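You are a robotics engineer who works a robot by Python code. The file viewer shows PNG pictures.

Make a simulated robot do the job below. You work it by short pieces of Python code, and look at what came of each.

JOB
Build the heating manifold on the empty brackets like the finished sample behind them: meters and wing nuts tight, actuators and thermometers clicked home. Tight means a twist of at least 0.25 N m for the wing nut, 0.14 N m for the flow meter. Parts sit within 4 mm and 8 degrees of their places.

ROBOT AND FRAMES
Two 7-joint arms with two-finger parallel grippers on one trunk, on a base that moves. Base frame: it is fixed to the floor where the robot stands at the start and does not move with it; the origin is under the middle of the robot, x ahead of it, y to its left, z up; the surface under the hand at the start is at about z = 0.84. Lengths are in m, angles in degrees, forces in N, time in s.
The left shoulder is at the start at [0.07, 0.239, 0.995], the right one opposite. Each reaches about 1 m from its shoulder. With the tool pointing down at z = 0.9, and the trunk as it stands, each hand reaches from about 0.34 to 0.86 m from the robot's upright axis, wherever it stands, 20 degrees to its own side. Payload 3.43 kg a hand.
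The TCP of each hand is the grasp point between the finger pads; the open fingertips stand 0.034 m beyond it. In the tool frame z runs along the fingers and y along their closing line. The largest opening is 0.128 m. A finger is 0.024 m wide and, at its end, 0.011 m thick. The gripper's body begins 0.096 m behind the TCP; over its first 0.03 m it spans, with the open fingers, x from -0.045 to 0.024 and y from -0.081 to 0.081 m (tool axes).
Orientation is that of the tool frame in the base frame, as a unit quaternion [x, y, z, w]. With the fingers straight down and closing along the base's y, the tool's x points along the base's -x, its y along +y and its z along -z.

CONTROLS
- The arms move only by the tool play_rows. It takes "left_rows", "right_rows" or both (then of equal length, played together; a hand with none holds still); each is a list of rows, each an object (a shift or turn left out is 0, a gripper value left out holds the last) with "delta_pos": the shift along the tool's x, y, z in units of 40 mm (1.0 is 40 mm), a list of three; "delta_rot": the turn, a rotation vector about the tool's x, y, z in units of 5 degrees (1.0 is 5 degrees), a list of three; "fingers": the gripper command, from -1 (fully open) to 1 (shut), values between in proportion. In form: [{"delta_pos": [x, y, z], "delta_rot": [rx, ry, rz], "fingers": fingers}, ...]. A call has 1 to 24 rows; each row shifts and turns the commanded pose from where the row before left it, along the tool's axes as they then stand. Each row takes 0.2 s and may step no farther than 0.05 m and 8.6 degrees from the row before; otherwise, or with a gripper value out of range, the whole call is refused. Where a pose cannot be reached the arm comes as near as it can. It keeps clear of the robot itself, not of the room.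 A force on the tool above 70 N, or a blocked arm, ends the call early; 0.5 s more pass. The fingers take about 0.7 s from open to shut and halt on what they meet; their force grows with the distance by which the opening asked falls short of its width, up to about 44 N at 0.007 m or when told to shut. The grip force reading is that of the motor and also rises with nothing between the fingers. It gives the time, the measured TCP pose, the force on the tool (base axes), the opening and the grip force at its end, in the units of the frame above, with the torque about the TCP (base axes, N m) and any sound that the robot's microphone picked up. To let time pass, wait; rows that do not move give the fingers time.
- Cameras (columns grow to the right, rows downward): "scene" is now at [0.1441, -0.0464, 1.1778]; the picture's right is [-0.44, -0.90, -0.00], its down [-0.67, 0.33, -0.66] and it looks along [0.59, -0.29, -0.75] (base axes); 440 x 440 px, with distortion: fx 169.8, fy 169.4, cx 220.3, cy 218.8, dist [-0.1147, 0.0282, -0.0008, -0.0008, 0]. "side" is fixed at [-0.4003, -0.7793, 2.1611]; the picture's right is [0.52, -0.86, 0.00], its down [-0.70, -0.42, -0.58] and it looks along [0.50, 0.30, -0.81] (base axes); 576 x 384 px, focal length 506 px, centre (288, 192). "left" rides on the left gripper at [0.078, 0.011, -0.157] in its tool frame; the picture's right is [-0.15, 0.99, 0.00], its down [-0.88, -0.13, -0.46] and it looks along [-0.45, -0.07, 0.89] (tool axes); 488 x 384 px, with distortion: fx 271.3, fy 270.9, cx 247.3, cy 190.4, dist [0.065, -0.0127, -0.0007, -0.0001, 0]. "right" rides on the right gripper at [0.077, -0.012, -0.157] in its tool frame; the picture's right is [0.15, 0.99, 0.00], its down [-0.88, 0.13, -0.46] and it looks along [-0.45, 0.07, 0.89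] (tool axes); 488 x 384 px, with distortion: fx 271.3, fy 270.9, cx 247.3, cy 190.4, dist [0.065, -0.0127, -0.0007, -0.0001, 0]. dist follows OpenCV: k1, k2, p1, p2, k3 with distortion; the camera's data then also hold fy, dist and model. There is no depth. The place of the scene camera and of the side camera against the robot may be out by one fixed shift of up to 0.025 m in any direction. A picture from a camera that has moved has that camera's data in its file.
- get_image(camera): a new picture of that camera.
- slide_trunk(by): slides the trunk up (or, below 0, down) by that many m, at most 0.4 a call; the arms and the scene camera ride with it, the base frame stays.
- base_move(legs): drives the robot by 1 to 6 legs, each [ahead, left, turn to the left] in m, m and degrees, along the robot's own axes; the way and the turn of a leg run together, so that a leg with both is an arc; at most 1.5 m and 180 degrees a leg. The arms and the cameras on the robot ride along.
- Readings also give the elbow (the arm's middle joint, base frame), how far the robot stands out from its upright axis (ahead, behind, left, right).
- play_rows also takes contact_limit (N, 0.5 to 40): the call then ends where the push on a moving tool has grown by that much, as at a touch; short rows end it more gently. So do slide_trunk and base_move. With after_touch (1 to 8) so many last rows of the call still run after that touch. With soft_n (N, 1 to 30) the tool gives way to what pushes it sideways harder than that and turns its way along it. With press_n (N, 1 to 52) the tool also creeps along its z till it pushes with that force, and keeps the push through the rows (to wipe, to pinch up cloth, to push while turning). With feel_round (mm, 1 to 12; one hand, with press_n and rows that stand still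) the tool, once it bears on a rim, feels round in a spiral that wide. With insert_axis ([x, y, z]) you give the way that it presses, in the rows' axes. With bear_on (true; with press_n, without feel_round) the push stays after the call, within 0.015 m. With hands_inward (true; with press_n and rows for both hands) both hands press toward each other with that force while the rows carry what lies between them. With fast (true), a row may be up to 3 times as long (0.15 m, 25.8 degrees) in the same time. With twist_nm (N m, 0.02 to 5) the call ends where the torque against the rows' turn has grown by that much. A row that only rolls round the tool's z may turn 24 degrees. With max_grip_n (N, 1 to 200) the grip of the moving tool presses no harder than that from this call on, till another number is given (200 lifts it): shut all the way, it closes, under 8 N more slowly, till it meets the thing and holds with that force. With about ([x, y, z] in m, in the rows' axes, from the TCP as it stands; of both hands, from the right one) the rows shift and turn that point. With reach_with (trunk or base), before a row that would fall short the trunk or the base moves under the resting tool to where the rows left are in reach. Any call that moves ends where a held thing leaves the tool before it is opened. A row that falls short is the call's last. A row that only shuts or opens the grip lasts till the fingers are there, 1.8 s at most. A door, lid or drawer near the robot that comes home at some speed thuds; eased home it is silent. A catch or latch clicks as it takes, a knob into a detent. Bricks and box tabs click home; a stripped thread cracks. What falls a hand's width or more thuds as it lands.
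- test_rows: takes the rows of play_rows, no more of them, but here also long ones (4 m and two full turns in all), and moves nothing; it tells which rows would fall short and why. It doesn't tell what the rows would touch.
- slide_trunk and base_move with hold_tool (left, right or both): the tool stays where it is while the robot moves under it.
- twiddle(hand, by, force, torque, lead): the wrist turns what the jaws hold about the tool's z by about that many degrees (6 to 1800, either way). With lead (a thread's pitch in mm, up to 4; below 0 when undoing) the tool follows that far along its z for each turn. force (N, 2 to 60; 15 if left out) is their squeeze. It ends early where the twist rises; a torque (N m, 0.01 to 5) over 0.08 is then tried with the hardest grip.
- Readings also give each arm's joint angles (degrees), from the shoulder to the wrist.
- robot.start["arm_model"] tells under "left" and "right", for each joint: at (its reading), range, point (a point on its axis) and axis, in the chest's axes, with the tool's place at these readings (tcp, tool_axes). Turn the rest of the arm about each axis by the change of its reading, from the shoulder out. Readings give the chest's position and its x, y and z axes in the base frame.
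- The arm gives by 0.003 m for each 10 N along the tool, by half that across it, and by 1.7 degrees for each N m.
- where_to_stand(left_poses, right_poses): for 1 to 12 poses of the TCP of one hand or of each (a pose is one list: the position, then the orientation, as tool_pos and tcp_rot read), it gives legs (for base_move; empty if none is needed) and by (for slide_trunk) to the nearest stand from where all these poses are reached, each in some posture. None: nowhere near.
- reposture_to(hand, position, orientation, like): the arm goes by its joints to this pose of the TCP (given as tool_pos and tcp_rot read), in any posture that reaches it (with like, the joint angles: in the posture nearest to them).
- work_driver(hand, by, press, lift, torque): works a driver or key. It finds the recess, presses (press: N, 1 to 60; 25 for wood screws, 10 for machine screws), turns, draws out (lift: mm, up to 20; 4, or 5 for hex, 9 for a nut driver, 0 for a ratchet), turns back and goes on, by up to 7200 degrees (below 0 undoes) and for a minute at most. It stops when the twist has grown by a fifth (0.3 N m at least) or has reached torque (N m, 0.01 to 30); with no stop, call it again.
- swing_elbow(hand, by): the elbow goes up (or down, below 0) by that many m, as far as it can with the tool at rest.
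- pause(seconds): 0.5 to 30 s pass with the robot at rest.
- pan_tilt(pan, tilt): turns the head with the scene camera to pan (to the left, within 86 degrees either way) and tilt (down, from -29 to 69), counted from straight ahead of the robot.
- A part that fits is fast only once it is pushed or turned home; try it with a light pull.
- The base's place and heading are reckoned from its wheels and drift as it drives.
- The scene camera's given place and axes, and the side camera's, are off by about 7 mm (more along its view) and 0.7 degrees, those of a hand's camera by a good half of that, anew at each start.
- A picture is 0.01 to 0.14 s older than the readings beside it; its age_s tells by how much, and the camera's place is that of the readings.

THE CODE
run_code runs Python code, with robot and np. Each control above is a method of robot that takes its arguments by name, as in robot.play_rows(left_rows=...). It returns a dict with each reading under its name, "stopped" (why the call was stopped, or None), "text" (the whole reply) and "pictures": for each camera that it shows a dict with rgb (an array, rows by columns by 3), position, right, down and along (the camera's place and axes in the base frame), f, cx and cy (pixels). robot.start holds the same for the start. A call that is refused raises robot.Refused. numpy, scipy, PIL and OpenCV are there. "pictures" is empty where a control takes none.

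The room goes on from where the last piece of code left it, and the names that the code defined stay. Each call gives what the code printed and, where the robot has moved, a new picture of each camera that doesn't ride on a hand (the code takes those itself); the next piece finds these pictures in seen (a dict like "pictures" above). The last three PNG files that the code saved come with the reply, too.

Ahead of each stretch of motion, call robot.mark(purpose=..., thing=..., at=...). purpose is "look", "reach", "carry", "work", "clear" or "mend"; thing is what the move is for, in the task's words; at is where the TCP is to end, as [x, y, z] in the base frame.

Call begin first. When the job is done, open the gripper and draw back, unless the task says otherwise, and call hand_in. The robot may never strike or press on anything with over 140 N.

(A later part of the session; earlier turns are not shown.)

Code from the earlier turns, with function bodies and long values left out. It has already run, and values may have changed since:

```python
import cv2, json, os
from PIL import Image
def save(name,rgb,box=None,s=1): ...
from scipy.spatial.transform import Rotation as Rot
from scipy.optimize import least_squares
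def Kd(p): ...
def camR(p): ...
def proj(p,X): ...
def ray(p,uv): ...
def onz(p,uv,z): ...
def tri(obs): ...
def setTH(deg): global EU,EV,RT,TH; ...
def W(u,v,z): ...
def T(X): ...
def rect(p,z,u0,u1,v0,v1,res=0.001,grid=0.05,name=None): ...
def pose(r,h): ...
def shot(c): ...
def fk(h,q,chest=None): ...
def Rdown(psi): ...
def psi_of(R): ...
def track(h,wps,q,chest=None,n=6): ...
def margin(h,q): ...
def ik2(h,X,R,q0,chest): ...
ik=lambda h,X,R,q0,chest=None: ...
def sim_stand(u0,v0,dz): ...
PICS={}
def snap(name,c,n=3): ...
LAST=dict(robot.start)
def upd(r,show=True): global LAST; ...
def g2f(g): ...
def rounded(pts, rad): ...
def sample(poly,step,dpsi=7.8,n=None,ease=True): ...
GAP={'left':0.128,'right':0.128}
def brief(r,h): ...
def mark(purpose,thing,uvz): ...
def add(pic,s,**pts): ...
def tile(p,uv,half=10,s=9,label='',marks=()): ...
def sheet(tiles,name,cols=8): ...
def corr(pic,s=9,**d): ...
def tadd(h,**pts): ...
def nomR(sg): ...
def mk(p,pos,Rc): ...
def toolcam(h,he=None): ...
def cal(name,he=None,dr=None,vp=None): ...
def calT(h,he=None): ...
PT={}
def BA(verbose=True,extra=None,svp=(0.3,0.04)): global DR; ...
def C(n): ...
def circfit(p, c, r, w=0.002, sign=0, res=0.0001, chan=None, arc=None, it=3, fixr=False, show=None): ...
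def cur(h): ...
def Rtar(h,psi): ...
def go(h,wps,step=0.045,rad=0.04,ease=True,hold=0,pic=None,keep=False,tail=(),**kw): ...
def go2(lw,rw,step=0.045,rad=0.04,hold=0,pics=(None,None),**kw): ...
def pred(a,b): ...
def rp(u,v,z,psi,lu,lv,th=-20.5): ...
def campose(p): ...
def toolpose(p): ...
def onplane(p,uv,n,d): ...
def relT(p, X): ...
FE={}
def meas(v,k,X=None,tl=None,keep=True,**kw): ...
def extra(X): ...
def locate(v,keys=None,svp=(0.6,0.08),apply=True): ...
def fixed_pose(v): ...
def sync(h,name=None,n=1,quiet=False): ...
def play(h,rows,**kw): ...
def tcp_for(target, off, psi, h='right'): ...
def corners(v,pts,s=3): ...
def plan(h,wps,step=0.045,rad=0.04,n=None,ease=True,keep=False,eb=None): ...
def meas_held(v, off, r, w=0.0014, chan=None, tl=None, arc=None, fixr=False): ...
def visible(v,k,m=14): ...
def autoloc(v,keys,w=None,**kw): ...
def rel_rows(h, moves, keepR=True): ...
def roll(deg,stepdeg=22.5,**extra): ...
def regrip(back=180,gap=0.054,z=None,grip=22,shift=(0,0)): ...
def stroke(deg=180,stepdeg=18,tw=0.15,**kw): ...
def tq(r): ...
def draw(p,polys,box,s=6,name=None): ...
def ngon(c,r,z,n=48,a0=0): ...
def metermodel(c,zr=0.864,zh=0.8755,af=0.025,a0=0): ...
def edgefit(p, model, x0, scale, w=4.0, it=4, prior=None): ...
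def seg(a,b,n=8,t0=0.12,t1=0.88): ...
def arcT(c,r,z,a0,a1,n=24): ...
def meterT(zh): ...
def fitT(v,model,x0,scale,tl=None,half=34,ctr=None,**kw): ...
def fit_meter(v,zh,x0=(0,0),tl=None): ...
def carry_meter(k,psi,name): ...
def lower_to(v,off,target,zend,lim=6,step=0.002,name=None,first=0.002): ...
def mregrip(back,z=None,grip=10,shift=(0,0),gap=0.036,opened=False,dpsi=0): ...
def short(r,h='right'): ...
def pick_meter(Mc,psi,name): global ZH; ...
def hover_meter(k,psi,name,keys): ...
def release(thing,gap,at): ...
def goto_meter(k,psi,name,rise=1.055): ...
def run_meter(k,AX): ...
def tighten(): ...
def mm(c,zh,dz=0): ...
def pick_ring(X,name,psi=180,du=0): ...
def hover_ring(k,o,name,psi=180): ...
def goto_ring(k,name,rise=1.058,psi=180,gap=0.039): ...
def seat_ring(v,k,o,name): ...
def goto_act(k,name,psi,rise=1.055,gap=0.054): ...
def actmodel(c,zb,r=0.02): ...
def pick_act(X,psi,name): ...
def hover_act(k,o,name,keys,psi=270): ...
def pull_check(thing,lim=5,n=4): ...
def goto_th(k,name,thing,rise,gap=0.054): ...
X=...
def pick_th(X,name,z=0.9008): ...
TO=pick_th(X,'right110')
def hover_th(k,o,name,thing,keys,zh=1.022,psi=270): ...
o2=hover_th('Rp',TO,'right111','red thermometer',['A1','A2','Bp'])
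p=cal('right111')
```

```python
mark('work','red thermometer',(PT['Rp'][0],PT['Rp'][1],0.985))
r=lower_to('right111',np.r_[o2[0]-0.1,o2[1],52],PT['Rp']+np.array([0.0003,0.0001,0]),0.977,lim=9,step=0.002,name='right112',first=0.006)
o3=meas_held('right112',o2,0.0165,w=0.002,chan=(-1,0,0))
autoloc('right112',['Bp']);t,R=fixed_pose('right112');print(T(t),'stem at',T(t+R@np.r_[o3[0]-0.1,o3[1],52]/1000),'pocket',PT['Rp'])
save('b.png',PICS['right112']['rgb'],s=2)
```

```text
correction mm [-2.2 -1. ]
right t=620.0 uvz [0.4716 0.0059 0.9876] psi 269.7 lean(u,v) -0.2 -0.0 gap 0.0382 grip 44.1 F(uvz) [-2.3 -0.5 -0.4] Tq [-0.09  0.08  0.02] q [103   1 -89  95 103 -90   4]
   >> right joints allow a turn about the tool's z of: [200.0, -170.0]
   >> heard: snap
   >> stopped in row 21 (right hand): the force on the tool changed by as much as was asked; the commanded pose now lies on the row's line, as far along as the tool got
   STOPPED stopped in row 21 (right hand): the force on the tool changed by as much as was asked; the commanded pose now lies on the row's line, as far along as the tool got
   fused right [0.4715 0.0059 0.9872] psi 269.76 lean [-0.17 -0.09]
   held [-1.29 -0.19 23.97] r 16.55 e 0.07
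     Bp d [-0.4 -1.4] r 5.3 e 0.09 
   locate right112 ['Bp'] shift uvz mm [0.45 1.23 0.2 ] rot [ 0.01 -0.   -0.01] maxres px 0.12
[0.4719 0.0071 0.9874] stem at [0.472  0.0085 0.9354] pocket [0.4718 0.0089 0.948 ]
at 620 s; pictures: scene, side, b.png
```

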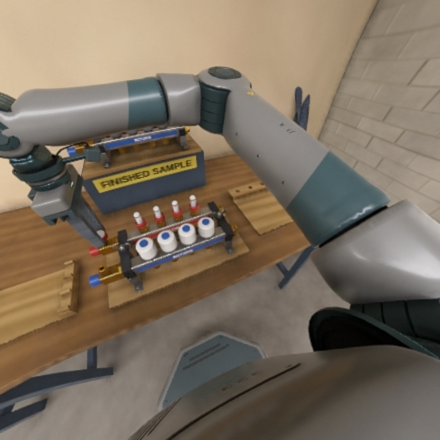

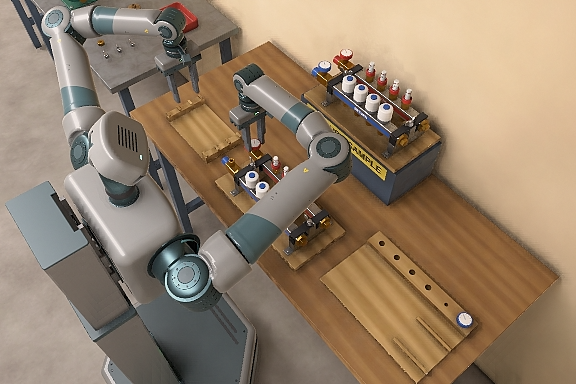

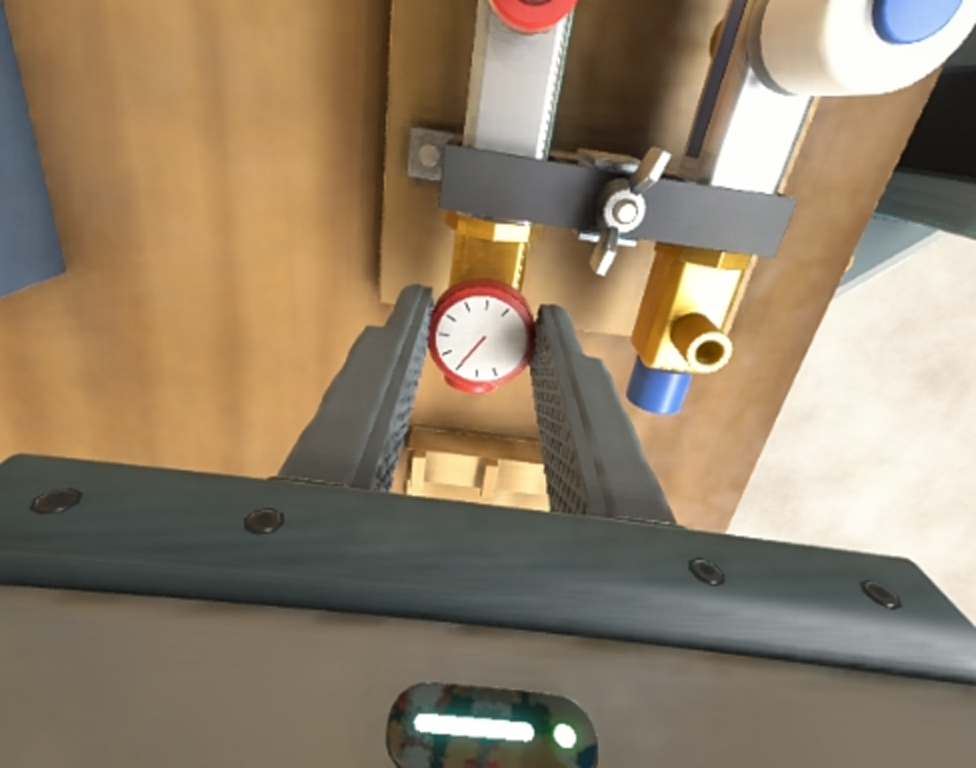

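```python
c=cur('right');mark('work','red thermometer',(c[0],c[1],c[2]-0.001))
r=play('right',rel_rows('right',[(0,0,-0.001)]*6),contact_limit=10);sync('right')
ok=pull_check('red thermometer',lim=4,n=5)
```

```text
right t=621.9 uvz [0.4717 0.006  0.9876] psi 269.7 lean(u,v) -0.2 -0.0 gap 0.0382 grip 43.5 F(uvz) [-2.3 -0.   0. ] Tq [-0.08  0.11  0.01] q [102   1 -89  95 102 -90   4]
   >> right joints allow a turn about the tool's z of: [200.0, -170.0]
   >> stopped in row 6 (right hand): the force on the tool changed by as much as was asked; the commanded pose now lies on the row's line, as far along as the tool got
   STOPPED stopped in row 6 (right hand): the force on the tool changed by as much as was asked; the commanded pose now lies on the row's line, as far along as the tool got
   fused right [0.4716 0.0059 0.9871] psi 269.74 lean [-0.19 -0.08]
right t=623.2 uvz [0.4716 0.0058 0.9877] psi 269.7 lean(u,v) -0.2 -0.0 gap 0.0382 grip 43.6 F(uvz) [-2.2 -0.8 -0.2] Tq [-0.02  0.1  -0.04] q [102   1 -89  95 102 -90   4]
   >> right joints allow a turn about the tool's z of: [200.0, -170.0]
   >> stopped in row 4 (right hand): the force on the tool changed by as much as was asked; the commanded pose now lies on the row's line, as far along as the tool got
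   STOPPED stopped in row 4 (right hand): the force on the tool changed by as much as was asked; the commanded pose now lies on the row's line, as far along as the tool got
   pull: rose mm 0.1 holds
at 623 s; pictures: scene, side
```

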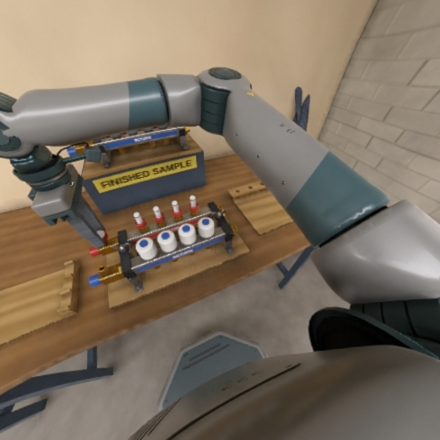

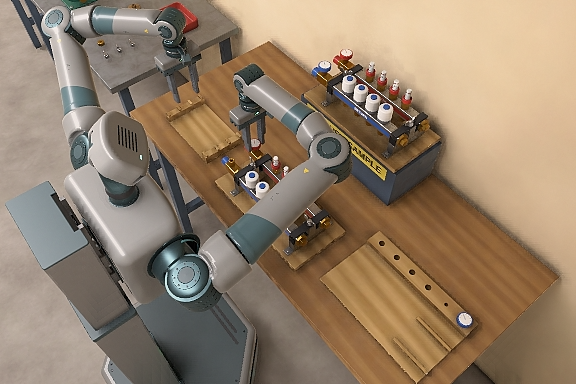

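```python
c=cur('right');release('red thermometer',0.052,(c[0],c[1],1.05))
X=goto_th('thB','right113','blue thermometer',1.06)
```

```text
t=624 [0.472  0.0064 0.9876] psi 269.7 gap 0.0523 grip 0 F [-0.6  0.2  0.7] Tq [-0.02  0.02  0.  ] q67 [-90.2, 4.5] []
right t=629.6 uvz [ 0.5768 -0.7677  0.9249] psi 270.1 lean(u,v) 0.0 0.4 gap 0.0536 grip 0.0 F(uvz) [0.7 0.7 1.1] Tq [-0.01  0.01 -0.01] q [ 93  67 -87  68  90 -95 -89]
   >> right joints allow a turn about the tool's z of: [260.0, -80.0]
   fused right [ 0.577  -0.7685  0.9244] psi 270.19 lean [0.03 0.47]
   right113 thB [ 0.5779 -0.771   0.8772] r 16.6 e 0.05 d [ 0.2 -0.5]
at 630 s; pictures: scene, side, c.png, b.png
```

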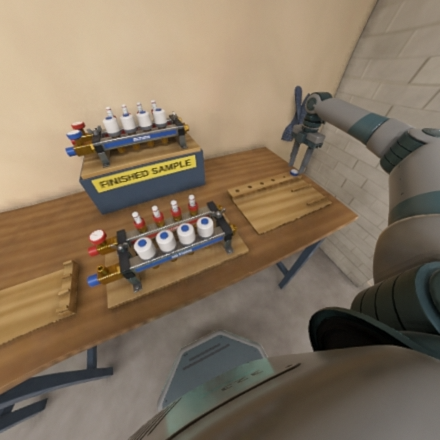

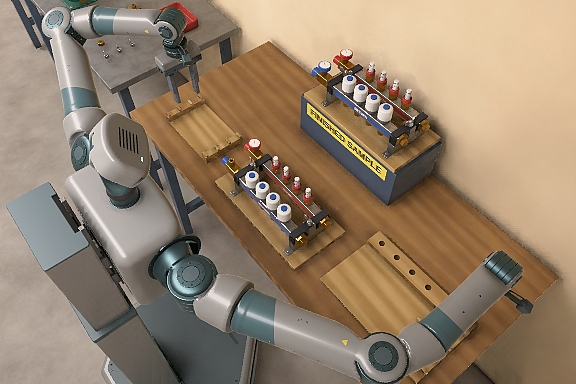

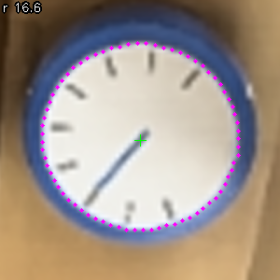

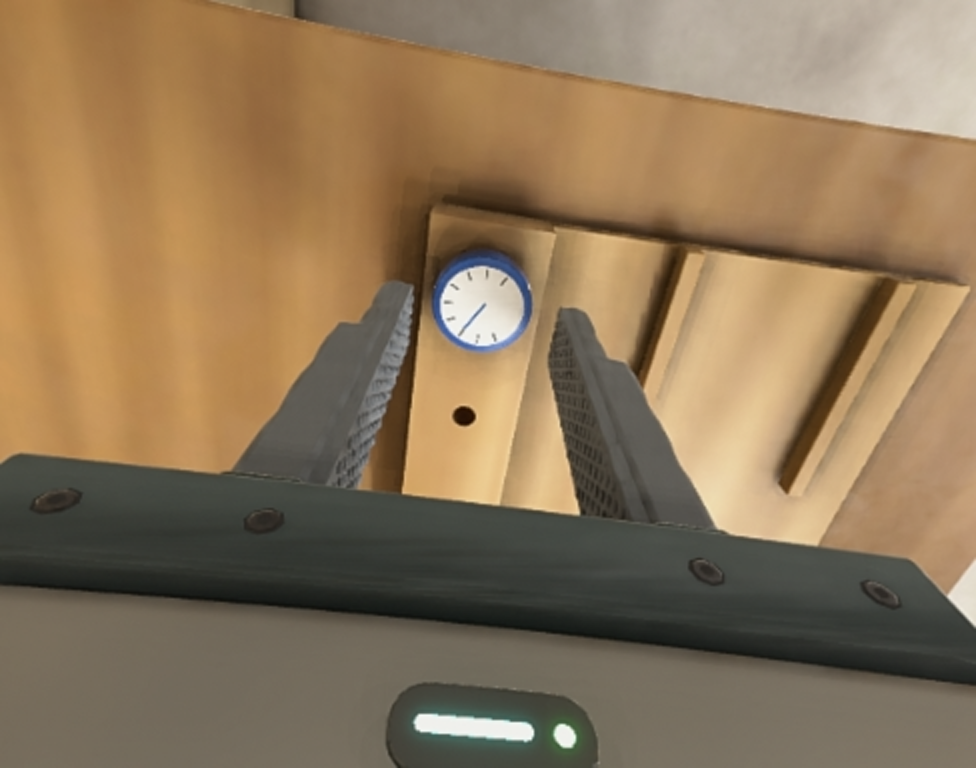

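```python
PT['TR']=np.array([0.4719,0.0087,0.9634]);FE['TR']=FE['TB']=(0.0165,0.002,(-1,0,0))
TO=pick_th(X+np.array([0,0.0008,0]),'right114')
assert 0.036<LAST['right_finger_gap']<0.041 and abs(TO[0])<4
o2=hover_th('Bp',TO,'right115','blue thermometer',['TR','A1'],zh=1.018)
```

```text
right t=631.3 uvz [ 0.5799 -0.7712  0.9005] psi 270.1 lean(u,v) 0.2 -0.1 gap 0.0500 grip 0.2 F(uvz) [ 0.3 -0.5 -0.6] Tq [-0.01 -0.   -0.01] q [ 92  67 -90  68  90 -92 -89]
   >> right joints allow a turn about the tool's z of: [260.0, -80.0]
   fused right [ 0.5797 -0.7706  0.9006] psi 270.15 lean [ 0.2  -0.11]
   at [  0.5797  -0.7706   0.9006 270.1528]
right t=632.2 uvz [ 0.58   -0.7713  0.9004] psi 270.0 lean(u,v) 0.1 -0.1 gap 0.0383 grip 43.3 F(uvz) [0.2 0.2 0.6] Tq [ 0.01 -0.02 -0.02] q [ 91  67 -89  68  90 -92 -89]
   >> left_mean force: [-0.18, 0.02, 0.05]
   >> right_mean force: [-0.15, 0.25, 0.53]
   >> right joints allow a turn about the tool's z of: [260.0, -80.0]
   fused right [ 0.5798 -0.7708  0.9005] psi 269.99 lean [ 0.11 -0.06]
   held [ 0.1  -0.26 23.26] r 16.45 e 0.06
right t=638.2 uvz [0.3825 0.0082 1.0189] psi 270.0 lean(u,v) -0.1 -0.1 gap 0.0383 grip 44.0 F(uvz) [1.2 0.1 0.1] Tq [0.02 0.01 0.01] q [109   0 -88 107 108 -87  17]
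   >> right joints allow a turn about the tool's z of: [200.0, -190.0]
   fused right [0.3815 0.0085 1.0186] psi 270.03 lean [-0.05 -0.05]
   held [ 0.01 -0.26 23.26] r 16.45 e 0.01
     TR d [-0.7 -0.2] r 16.6 e 0.08 
   locate right115 ['TR'] shift uvz mm [0.57 0.1  0.24] rot [-0.   -0.01  0.  ] maxres px 0.06
   stem at [0.3823 0.0085 0.9638] pocket [0.3816 0.0072 0.948 ]
at 638 s; pictures: scene, side, a.png, b.png
```

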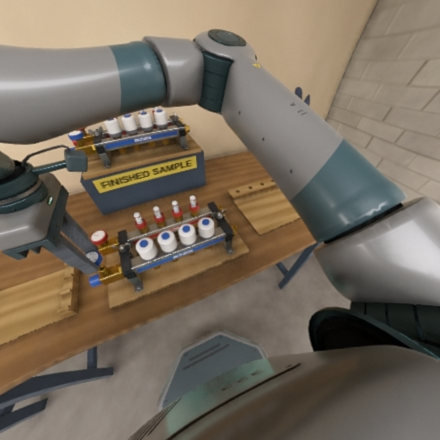

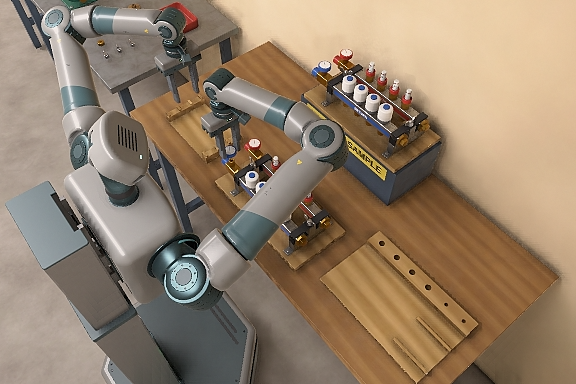

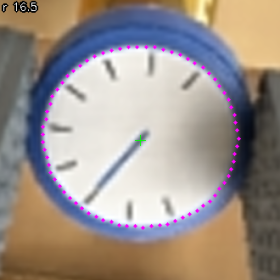

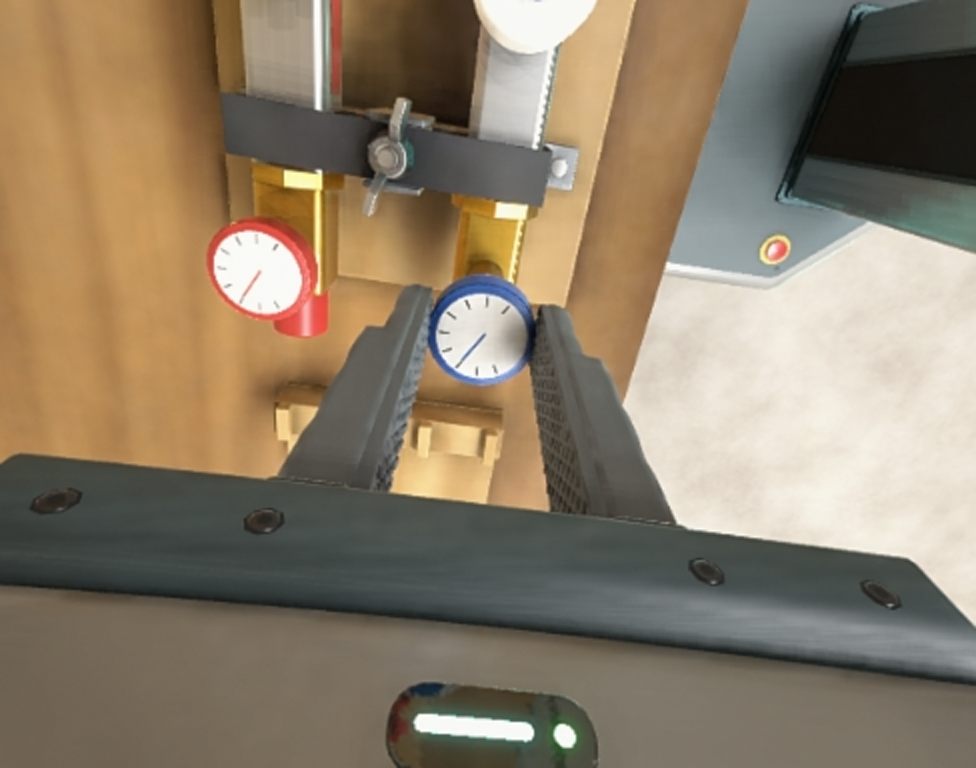

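```python
mark('work','blue thermometer',(PT['Bp'][0],PT['Bp'][1],0.9865))
r=lower_to('right115',np.r_[o2[0]-0.1,o2[1],52],PT['Bp']+np.array([0.0001,0.0002,0]),0.977,lim=11,step=0.002,name='right116',first=0.004)
o3=meas_held('right116',o2,0.0165,w=0.002,chan=(-1,0,0))
autoloc('right116',['TR']);t,R=fixed_pose('right116');print(T(t),'stem at',T(t+R@np.r_[o3[0]-0.1,o3[1],52]/1000),'pocket',PT['Bp'])
save('b.png',PICS['right116']['rgb'],s=2)
```

```text
correction mm [-0.6 -1.2]
right t=642.8 uvz [0.3815 0.0057 0.9867] psi 270.0 lean(u,v) 0.2 -0.3 gap 0.0383 grip 44.0 F(uvz) [ 1.3 -0.7 -0.5] Tq [-0.04 -0.08  0.01] q [106   0 -90 109 105 -85  18]
   >> right joints allow a turn about the tool's z of: [190.0, -190.0]
   >> heard: snap
   >> stopped in row 20 (right hand): the force on the tool changed by as much as was asked; the commanded pose now lies on the row's line, as far along as the tool got
   STOPPED stopped in row 20 (right hand): the force on the tool changed by as much as was asked; the commanded pose now lies on the row's line, as far along as the tool got
   fused right [0.3821 0.0054 0.9868] psi 269.99 lean [ 0.24 -0.2 ]
   held [-0.   -0.26 23.26] r 16.46 e 0.07
     TR d [-0.  -1.6] r 16.5 e 0.09 
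   locate right116 ['TR'] shift uvz mm [-0.2   1.31  0.41] rot [ 0.   -0.01  0.01] maxres px 0.12
[0.3819 0.0067 0.9872] stem at [0.3823 0.0067 0.9352] pocket [0.3816 0.0072 0.948 ]
at 643 s; pictures: scene, side, b.png
```

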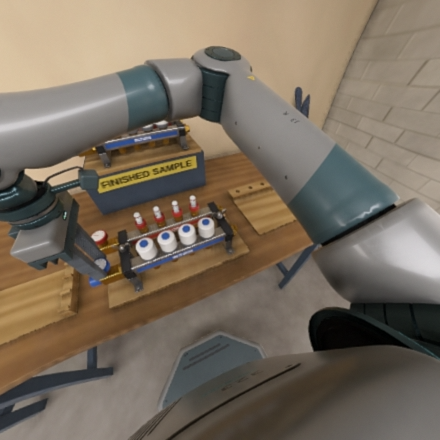

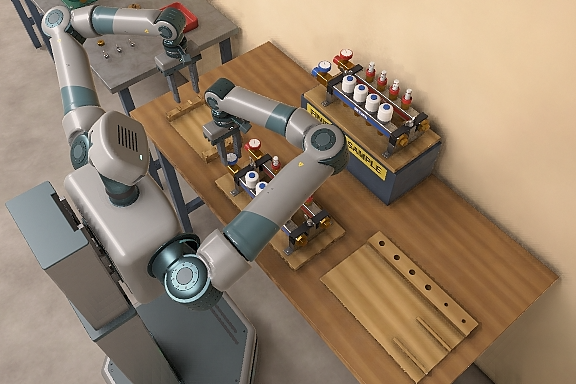

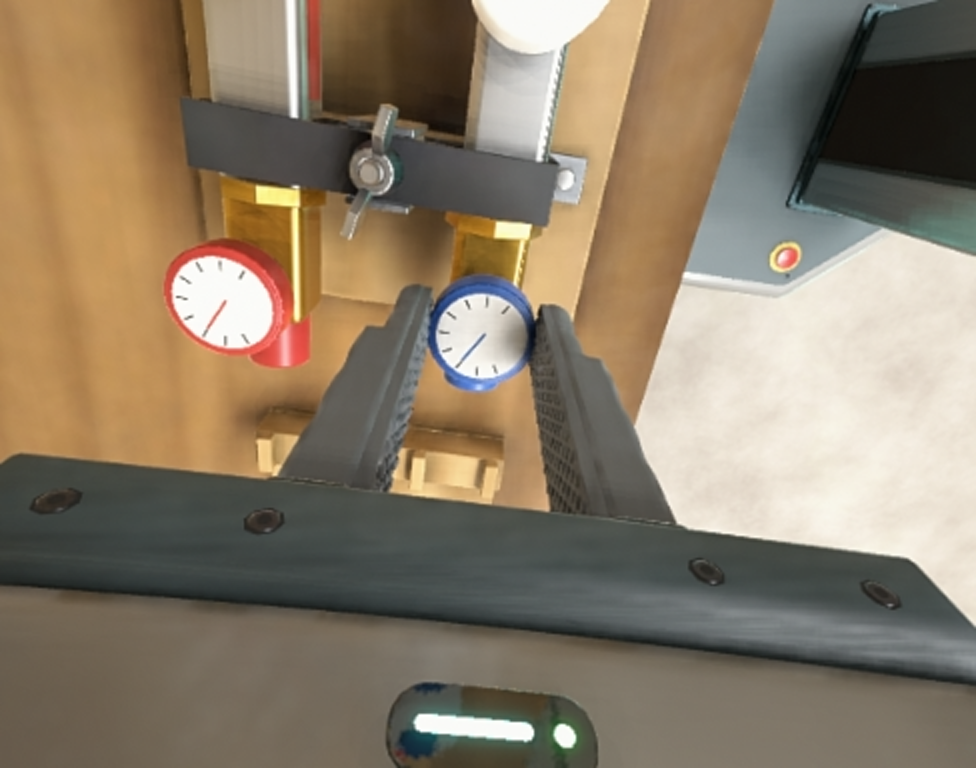

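```python
if pull_check('blue thermometer',lim=4,n=5):
    release('blue thermometer',0.052,(0.34,-0.50,1.08))
    r=go('right',[(None,None,1.075,270),(0.34,-0.50,1.08,270,0.09)],rad=0.03,pic='right117')
    p=snap('side117','side',8);save('a.png',p['rgb'],box=(200,35,440,280),s=4.4)
    p=snap('scene117','scene',8);save('b.png',p['rgb'],box=(50,90,270,320),s=4.6)
    save('c.png',PICS['right117']['rgb'],s=2)
```

```text
right t=644.1 uvz [0.3815 0.0055 0.9867] psi 269.9 lean(u,v) 0.1 0.1 gap 0.0383 grip 44.0 F(uvz) [ 2.2  0.8 -0.9] Tq [ 0.07 -0.12 -0.03] q [106   0 -90 109 105 -85  18]
   >> right joints allow a turn about the tool's z of: [190.0, -190.0]
   >> stopped in row 4 (right hand): the force on the tool changed by as much as was asked; the commanded pose now lies on the row's line, as far along as the tool got
   STOPPED stopped in row 4 (right hand): the force on the tool changed by as much as was asked; the commanded pose now lies on the row's line, as far along as the tool got
   pull: rose mm -0.5 holds
  t=645 [0.3812 0.006  0.987 ] psi 269.9 gap 0.0524 grip 0 F [-0.2  0.2  0.2] Tq [-0.03  0.02  0.  ] q67 [-85.1, 18.4] []
right t=649.0 uvz [ 0.34   -0.5014  1.0832] psi 269.8 lean(u,v) -0.2 -0.0 gap 0.0903 grip 0.0 F(uvz) [-0.3 -0.   1.3] Tq [-0.01 -0.01  0.  ] q [ 110   74  -74  132  119 -112  -26]
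   >> right joints allow a turn about the tool's z of: [200.0, -140.0]
   fused right [ 0.3402 -0.5009  1.0826] psi 269.86 lean [-0.17  0.05]
at 649 s; pictures: scene, side, a.png, b.png, c.png
```

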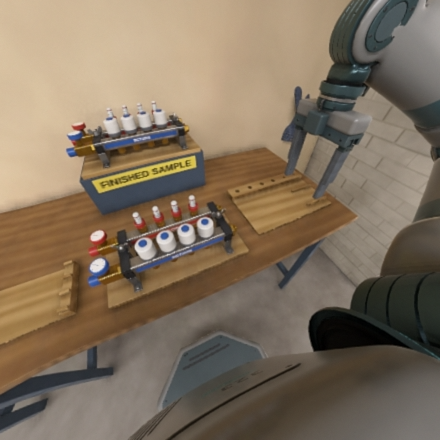

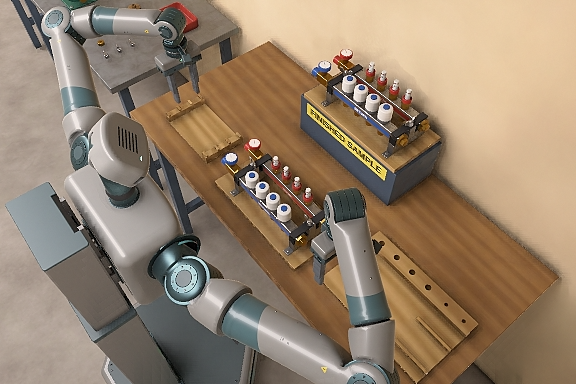

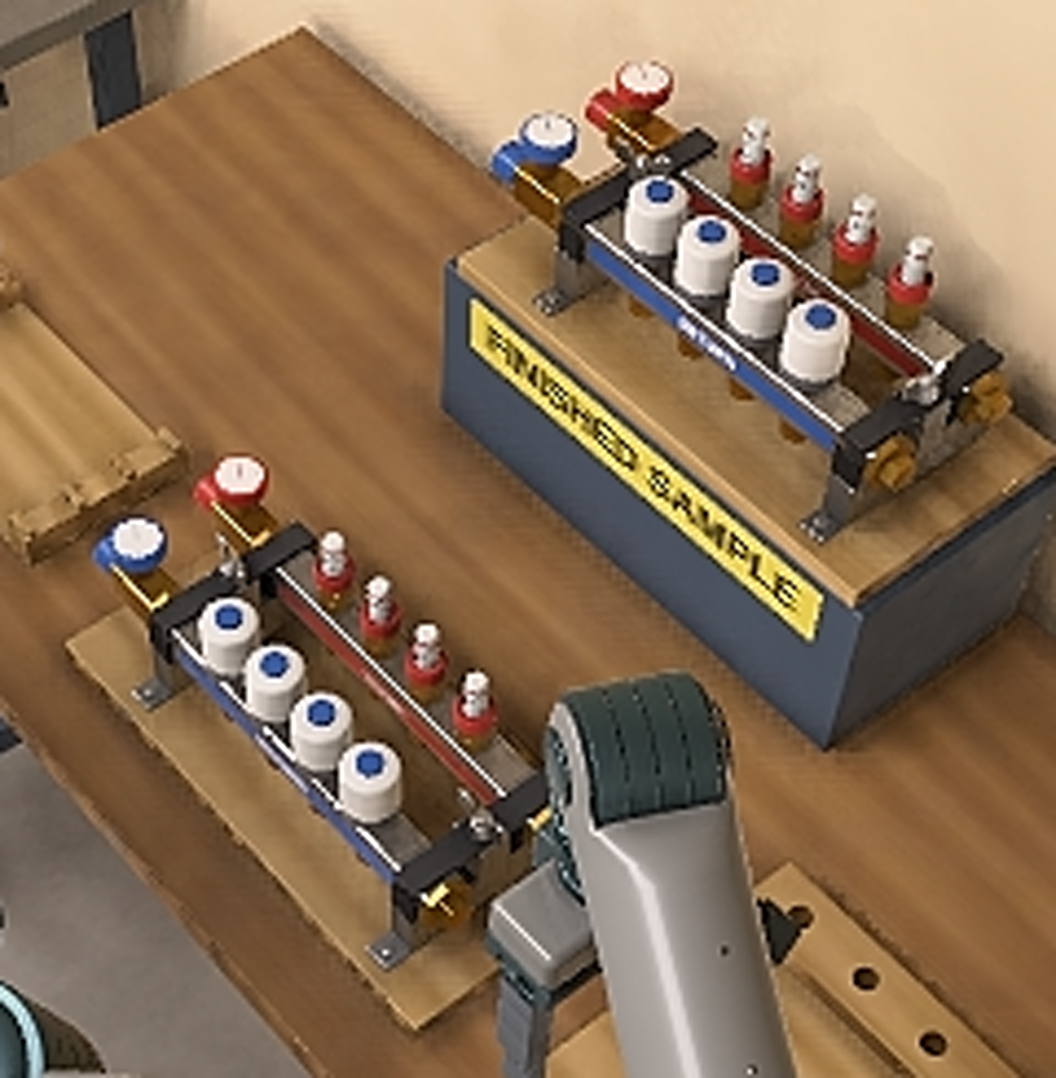

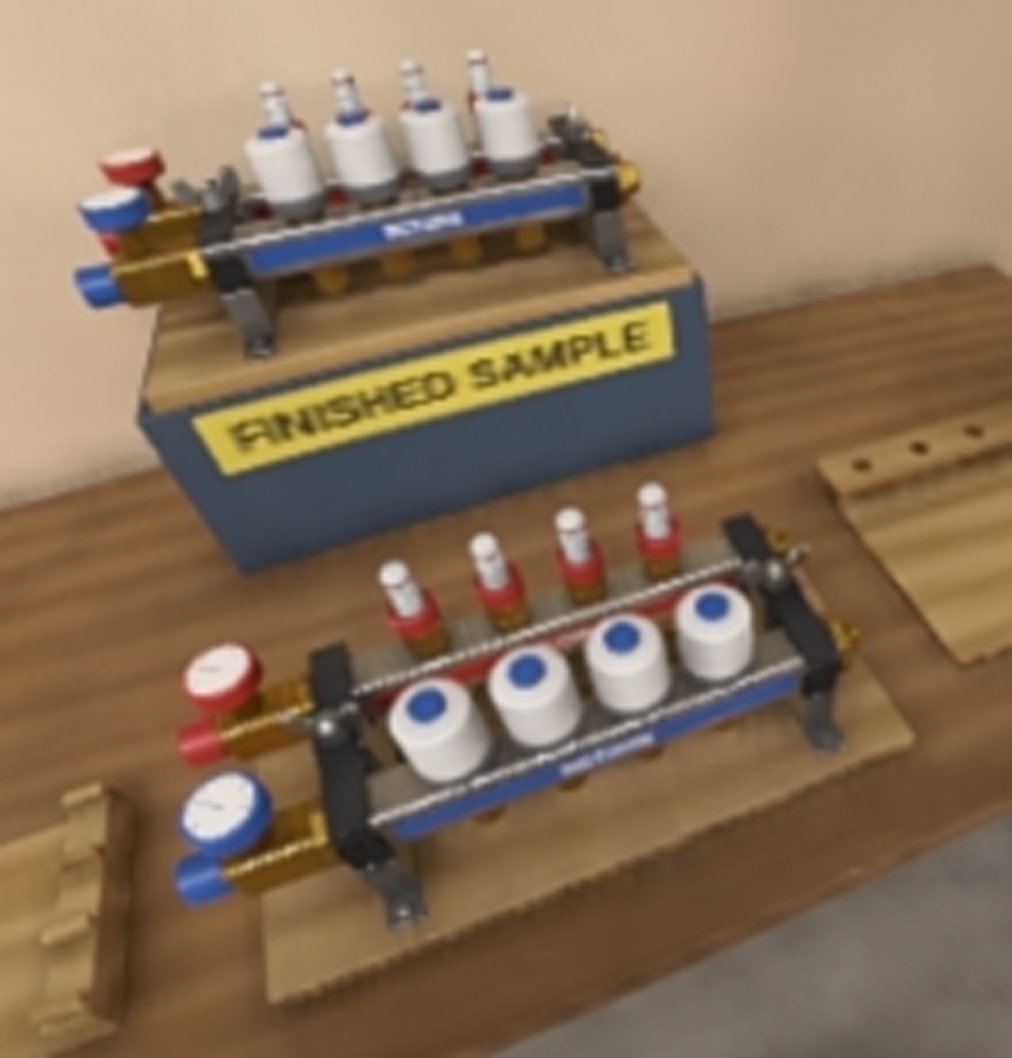

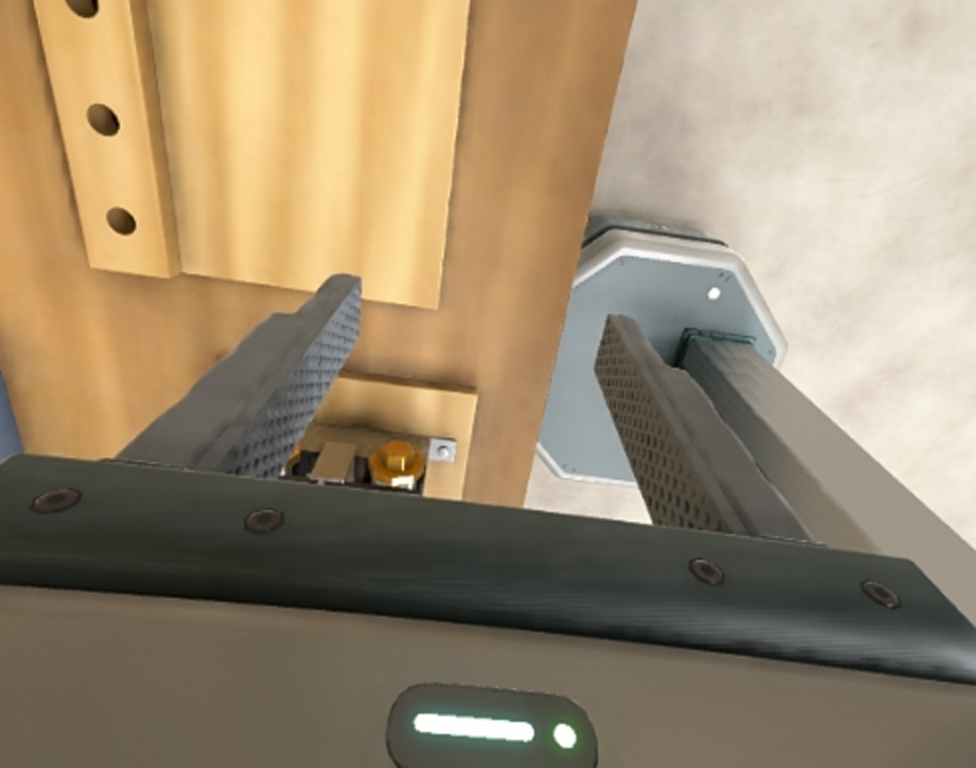

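```python
a=rect(cal('right108'),0.935,0.345,0.51,-0.275-0.085,-0.265,res=0.00025,grid=0.01)
b=rect(cal('right116'),0.935,0.345,0.51,-0.085,0.04,res=0.00025,grid=0.01)
Image.fromarray(np.hstack([b,a])).save('a.png')
pts=[PT[k] for k in ['A1','A2','A3','A4','TR']]+[np.array([0.3817,0.0072,0.9634])]+[np.r_[PT[k][:2],0.9915] for k in ['R1','R2','R3','R4']]+[np.r_[PT[k][:2],0.9625] for k in ['R1','R2','R3','R4']]+[PT[k] for k in ['studL','studR','LBnear','RBnear']]
off=(PT['sLs']-PT['LBnear']+PT['sRs']-PT['RBnear'])/2;print(off)
def ov(v,box,s,name):
    p=cal(v);im=cv2.resize(p['rgb'][box[1]:box[3],box[0]:box[2]],None,fx=s,fy=s,interpolation=cv2.INTER_CUBIC)
    for o in (0,1):
        for X in pts:
            uv=(proj(p,W(*(X+o*off)))[0]-np.array(box[:2])+0.5)*s
            cv2.drawMarker(im,tuple(int(x) for x in uv),(0,255,0),cv2.MARKER_CROSS,9,1)
    Image.fromarray(im).save(name)
ov('side117',(210,40,440,265),5,'b.png');ov('scene117',(55,95,255,305),5,'c.png')
```

```text
[ 0.3696 -0.0004  0.1611]
at 649 s; pictures: a.png, b.png, c.png
```

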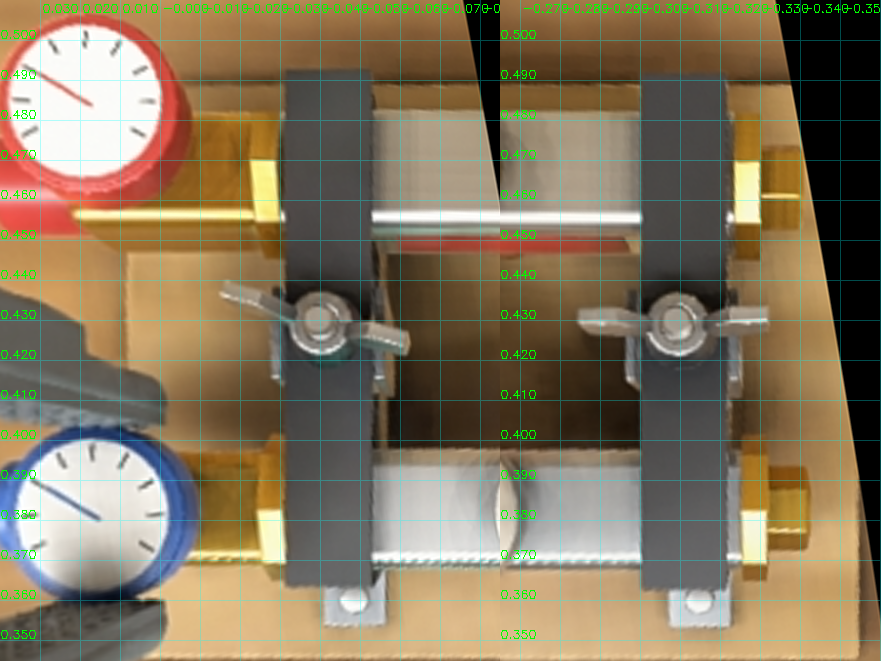

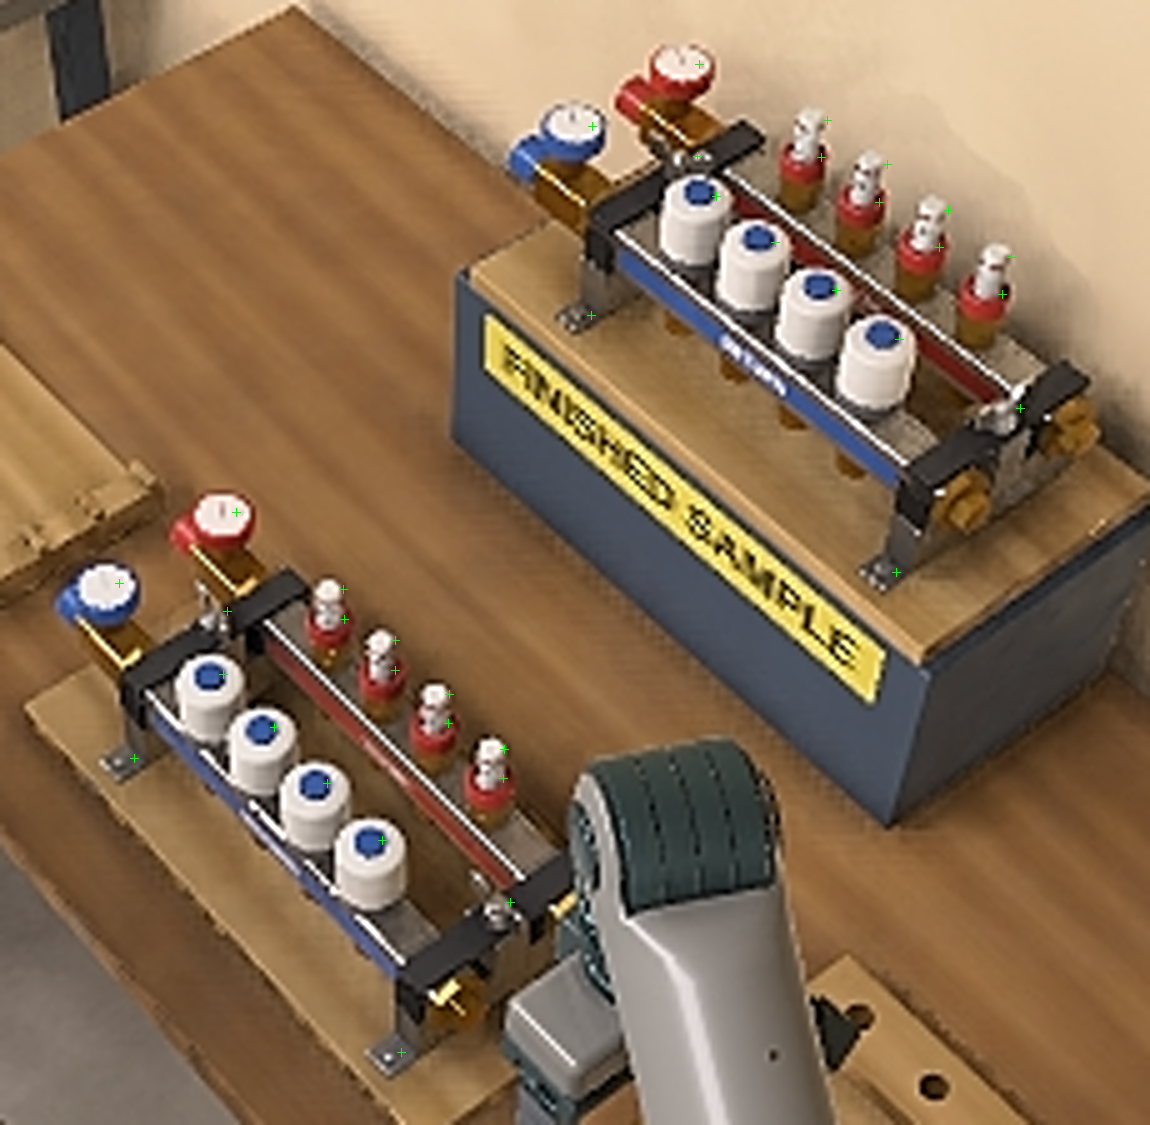

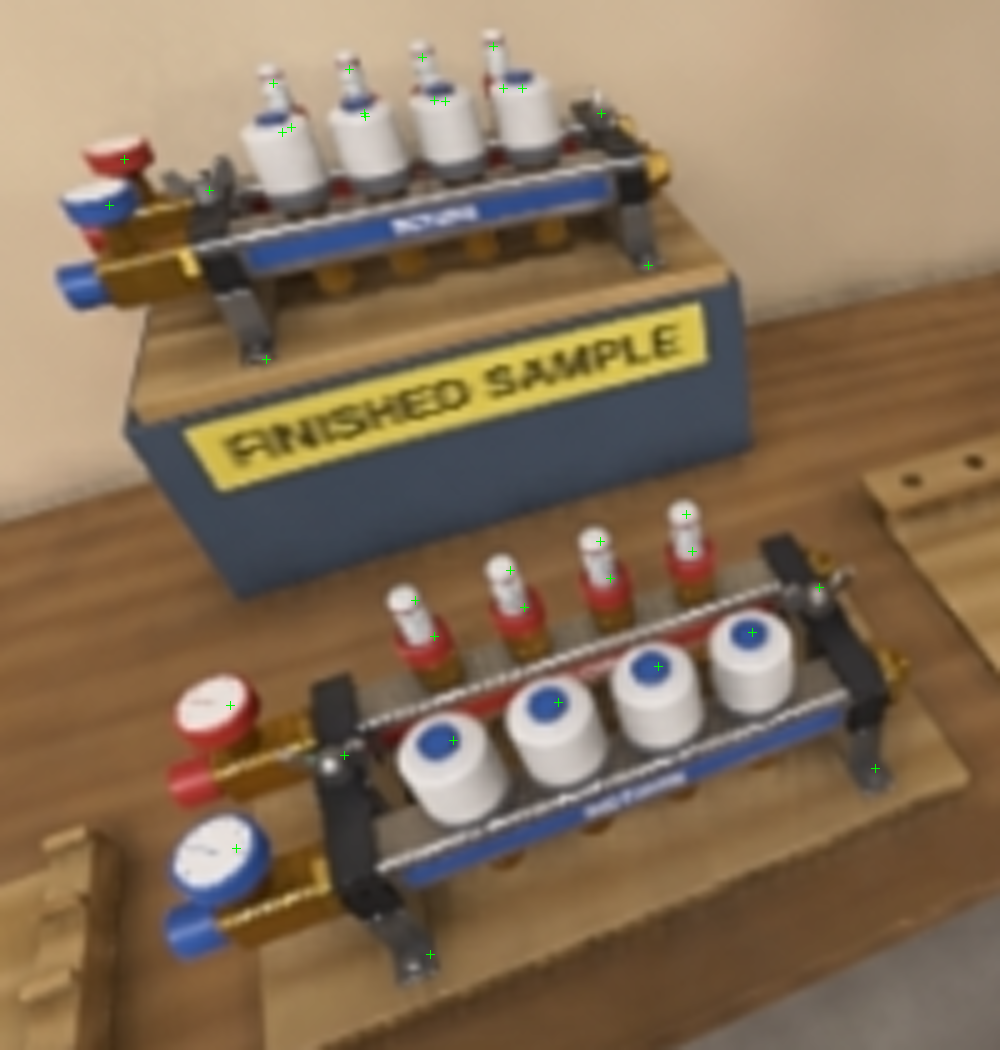

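```python
def blob(v,uv,kind,rad):
    im=PICS[v]['rgb'].astype(float);x,y=uv
    for it in range(4):
        Y,Xg=np.mgrid[int(y)-rad-2:int(y)+rad+3,int(x)-rad-2:int(x)+rad+3]
        P=im[Y,Xg];m=np.hypot(Xg-x,Y-y)<=rad+0.5
        f={'blue':P[...,2]-P[...,0],'white':P.min(-1)}[kind]
        th=f[m].min()+0.5*(f[m].max()-f[m].min());w=np.clip(f-th,0,None)*m if kind=='blue' else np.clip((f-th)/(0.3*(f[m].max()-th)),0,1)*m
        x,y=(Xg*w).sum()/w.sum(),(Y*w).sum()/w.sum()
    return np.array([x,y])
def px(box,s,q): return np.array(q)/s-0.5+np.array(box[:2])
bs,bc=(210,40),(55,95)
names=['A1','A2','A3','A4','TR','TB','M1','M2','M3','M4','LBnear','RBnear']
P3={k:PT[k] for k in ['A1','A2','A3','A4','TR','LBnear','RBnear']};P3['TB']=np.array([0.3817,0.0072,0.9634])
for i in range(4):P3['M%d'%(i+1)]=np.r_[PT['R%d'%(i+1)][:2],0.9915]
obs={('side117',0):[(209,677),(261,730),(314,785),(369,842),(222,515),(105,587),(329,590),(380,640),(435,694),(491,749),(119,765),(386,1057)],
('side117',1):[(698,192),(758,238),(819,286),(883,335),(681,64),(573,124),(811,115),(871,158),(932,204),(996,250),(574,317),(879,573)],
('scene117',0):[(437,741),(545,705),(650,668),(748,633),(212,705),(215,852),(402,600),(501,570),(594,542),(684,514),(415,968),(873,779)],
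('scene117',1):[(271,119),(357,104),(438,90),(517,77),(117,148),(97,192),(269,72),(346,58),(421,47),(492,37),(259,355),(646,262)]}
UV={}
for (v,o),L in obs.items():
    for k,q in zip(names,L):
        uv=px(bs if v[:4]=='side' else bc,5,q)
        if k[0]=='A': uv=blob(v,uv,'blue',4 if o==0 or v[:4]=='side' else 3)
        elif k[0]=='T': uv=blob(v,uv,'white',7)
        UV[(v,o,k)]=uv
def camx(v,x):
    p=cal(v);R=camR(p)@Rot.from_rotvec(np.radians(x[3:])).as_matrix().T
    return mk(p,p['position']+x[:3]/1000,R)
def res(x):
    out=[]
    for j,v in enumerate(['side117','scene117']):
        p=camx(v,x[6*j:6*j+6])
        for o in (0,1):
            for k in names: out+=list(proj(p,W(*(P3[k]+o*(off+x[12:15]/1000))))[0]-UV[(v,o,k)])
    return np.r_[np.array(out)/0.3,x[:3]/25,x[3:6]/1,x[6:9]/25,x[9:12]/1.5,x[12:]/8]
s=least_squares(res,np.zeros(15),loss='soft_l1');print(s.x.round(1))
for o in (0,1):
    print('build' if o==0 else 'sample')
    for k in names:
        X,e=tri([(camx(v,s.x[6*j:6*j+6]),UV[(v,o,k)]) for j,v in enumerate(['side117','scene117'])])
        print('  ',k,((T(X)-P3[k]-o*(off+s.x[12:15]/1000))*1000).round(1),np.round(s.fun[[0]],1)*0 if False else '', 'px',[ (proj(camx(v,s.x[6*j:6*j+6]),W(*(P3[k]+o*(off+s.x[12:15]/1000))))[0]-UV[(v,o,k)]).round(1).tolist() for j,v in enumerate(['side117','scene117'])])
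```

```text
[  1.8  -6.9 -14.8   0.2  -0.4  -0.1   3.4  -2.2 -11.6  -1.   -0.2   0.2  -4.2   1.1   4.3]
build
   A1 [ 0.8  0.3 -0.9]  px [[-0.2, -0.1], [0.1, 0.1]]
   A2 [ 1.2  0.2 -1.2]  px [[-0.3, -0.1], [0.1, 0.1]]
   A3 [ 1.3  0.2 -0.7]  px [[-0.3, 0.2], [0.1, 0.1]]
   A4 [ 0.6 -0.1 -0.3]  px [[-0.2, 0.1], [-0.0, 0.0]]
   TR [-1.1 -1.2  1.4]  px [[0.1, -0.2], [-0.1, 0.2]]
   TB [ 0.7 -0.4 -1.3]  px [[-0.3, -0.4], [-0.3, 0.1]]
   M1 [ 0.2  0.7 -0.3]  px [[0.1, 0.0], [0.3, -0.1]]
   M2 [-1.3  0.3  1.5]  px [[0.4, 0.4], [-0.0, -0.1]]
   M3 [-0.5  0.4  0.5]  px [[0.2, 0.3], [0.0, -0.1]]
   M4 [-0.9 -0.2  1.6]  px [[0.2, 0.3], [-0.2, 0.2]]
   LBnear [-0.8  0.3 -3.3]  px [[0.2, -0.7], [-0.4, -0.8]]
   RBnear [-1.1  0.5  0.5]  px [[0.4, -0.0], [-0.0, -0.2]]
sample
   A1 [-0.  -0.5 -0.6]  px [[-0.1, -0.3], [-0.2, -0.2]]
   A2 [ 0.6  0.3 -0.6]  px [[-0.1, -0.2], [0.3, -0.0]]
   A3 [ 1.   1.5 -0.8]  px [[0.0, -0.2], [0.8, -0.0]]
   A4 [ 1.5  1.6 -1.4]  px [[0.0, -0.1], [0.7, -0.3]]
   TR [-5.5 -5.9 16.4]  px [[-0.1, 3.3], [0.2, 4.9]]
   TB [1.9 6.4 5.5]  px [[0.2, 1.9], [4.8, 2.3]]
   M1 [ 0.1 -1.  -0.6]  px [[-0.1, -0.1], [-0.6, -0.3]]
   M2 [-0.2 -0.9  0.6]  px [[-0.1, 0.2], [-0.4, 0.1]]
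   M3 [-0.9 -0.8  0.7]  px [[0.0, 0.1], [-0.4, 0.1]]
   M4 [0.1 0.  0.6]  px [[-0.0, 0.4], [-0.1, 0.1]]
   LBnear [-1.2 -2.2 -2. ]  px [[-0.1, -0.8], [-1.2, -0.6]]
   RBnear [-0.9  0.2 -0.3]  px [[0.3, -0.6], [0.2, 0.0]]
at 649 s; pictures: none, as the robot has not moved
```

```python
tl=[]
for j,v in enumerate(['side117','scene117']):
    p=camx(v,s.x[6*j:6*j+6]);p['rgb']=PICS[v]['rgb']
    for o in (0,1):
        for k in ['TR','TB']:
            c=P3[k]+o*(off+s.x[12:15]/1000);uv=proj(p,W(*c))[0];x0,y0=int(uv[0])-14,int(uv[1])-13;S=10
            im=cv2.resize(p['rgb'][y0:y0+28,x0:x0+28],None,fx=S,fy=S,interpolation=cv2.INTER_CUBIC)
            for a in np.linspace(0,2*np.pi,24,endpoint=False):
                q=(proj(p,W(*(c+0.0165*np.array([np.cos(a),np.sin(a),0]))))[0]-np.array([x0,y0])+0.5)*S
                cv2.circle(im,(int(q[0]),int(q[1])),1,(0,200,0),-1)
            for t_ in (0,0.006,0.012):
                q=(proj(p,W(*(c+t_*np.array([0.5,0.866,0]))))[0]-np.array([x0,y0])+0.5)*S
                cv2.circle(im,(int(q[0]),int(q[1])),2,(0,200,0),-1)
            tl.append(im)
sheet(tl,'a.png',4)
```

```text
at 649 s; pictures: a.png
```

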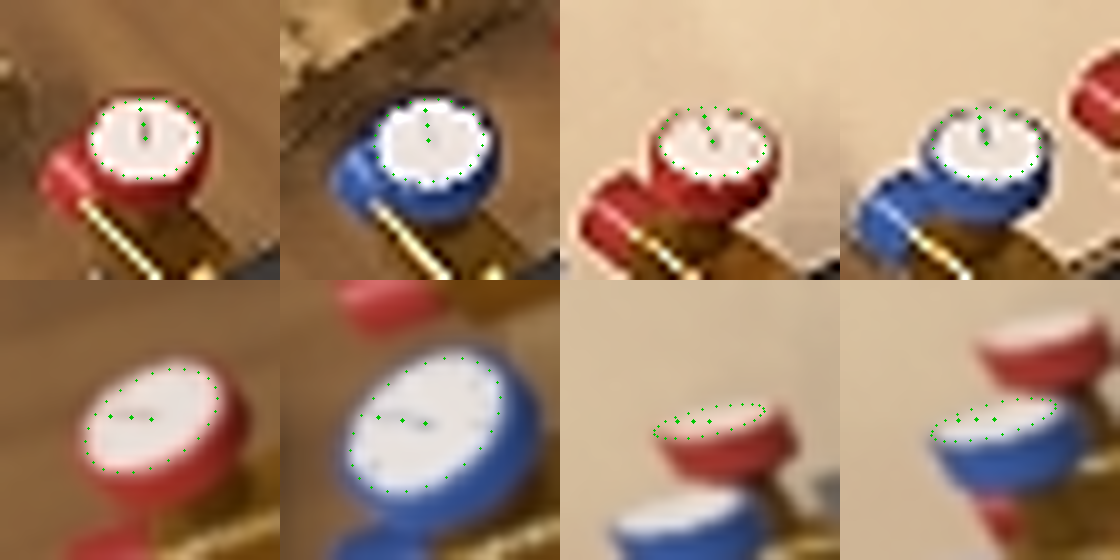

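Request:
hand_in()

```text
Handed in.
```

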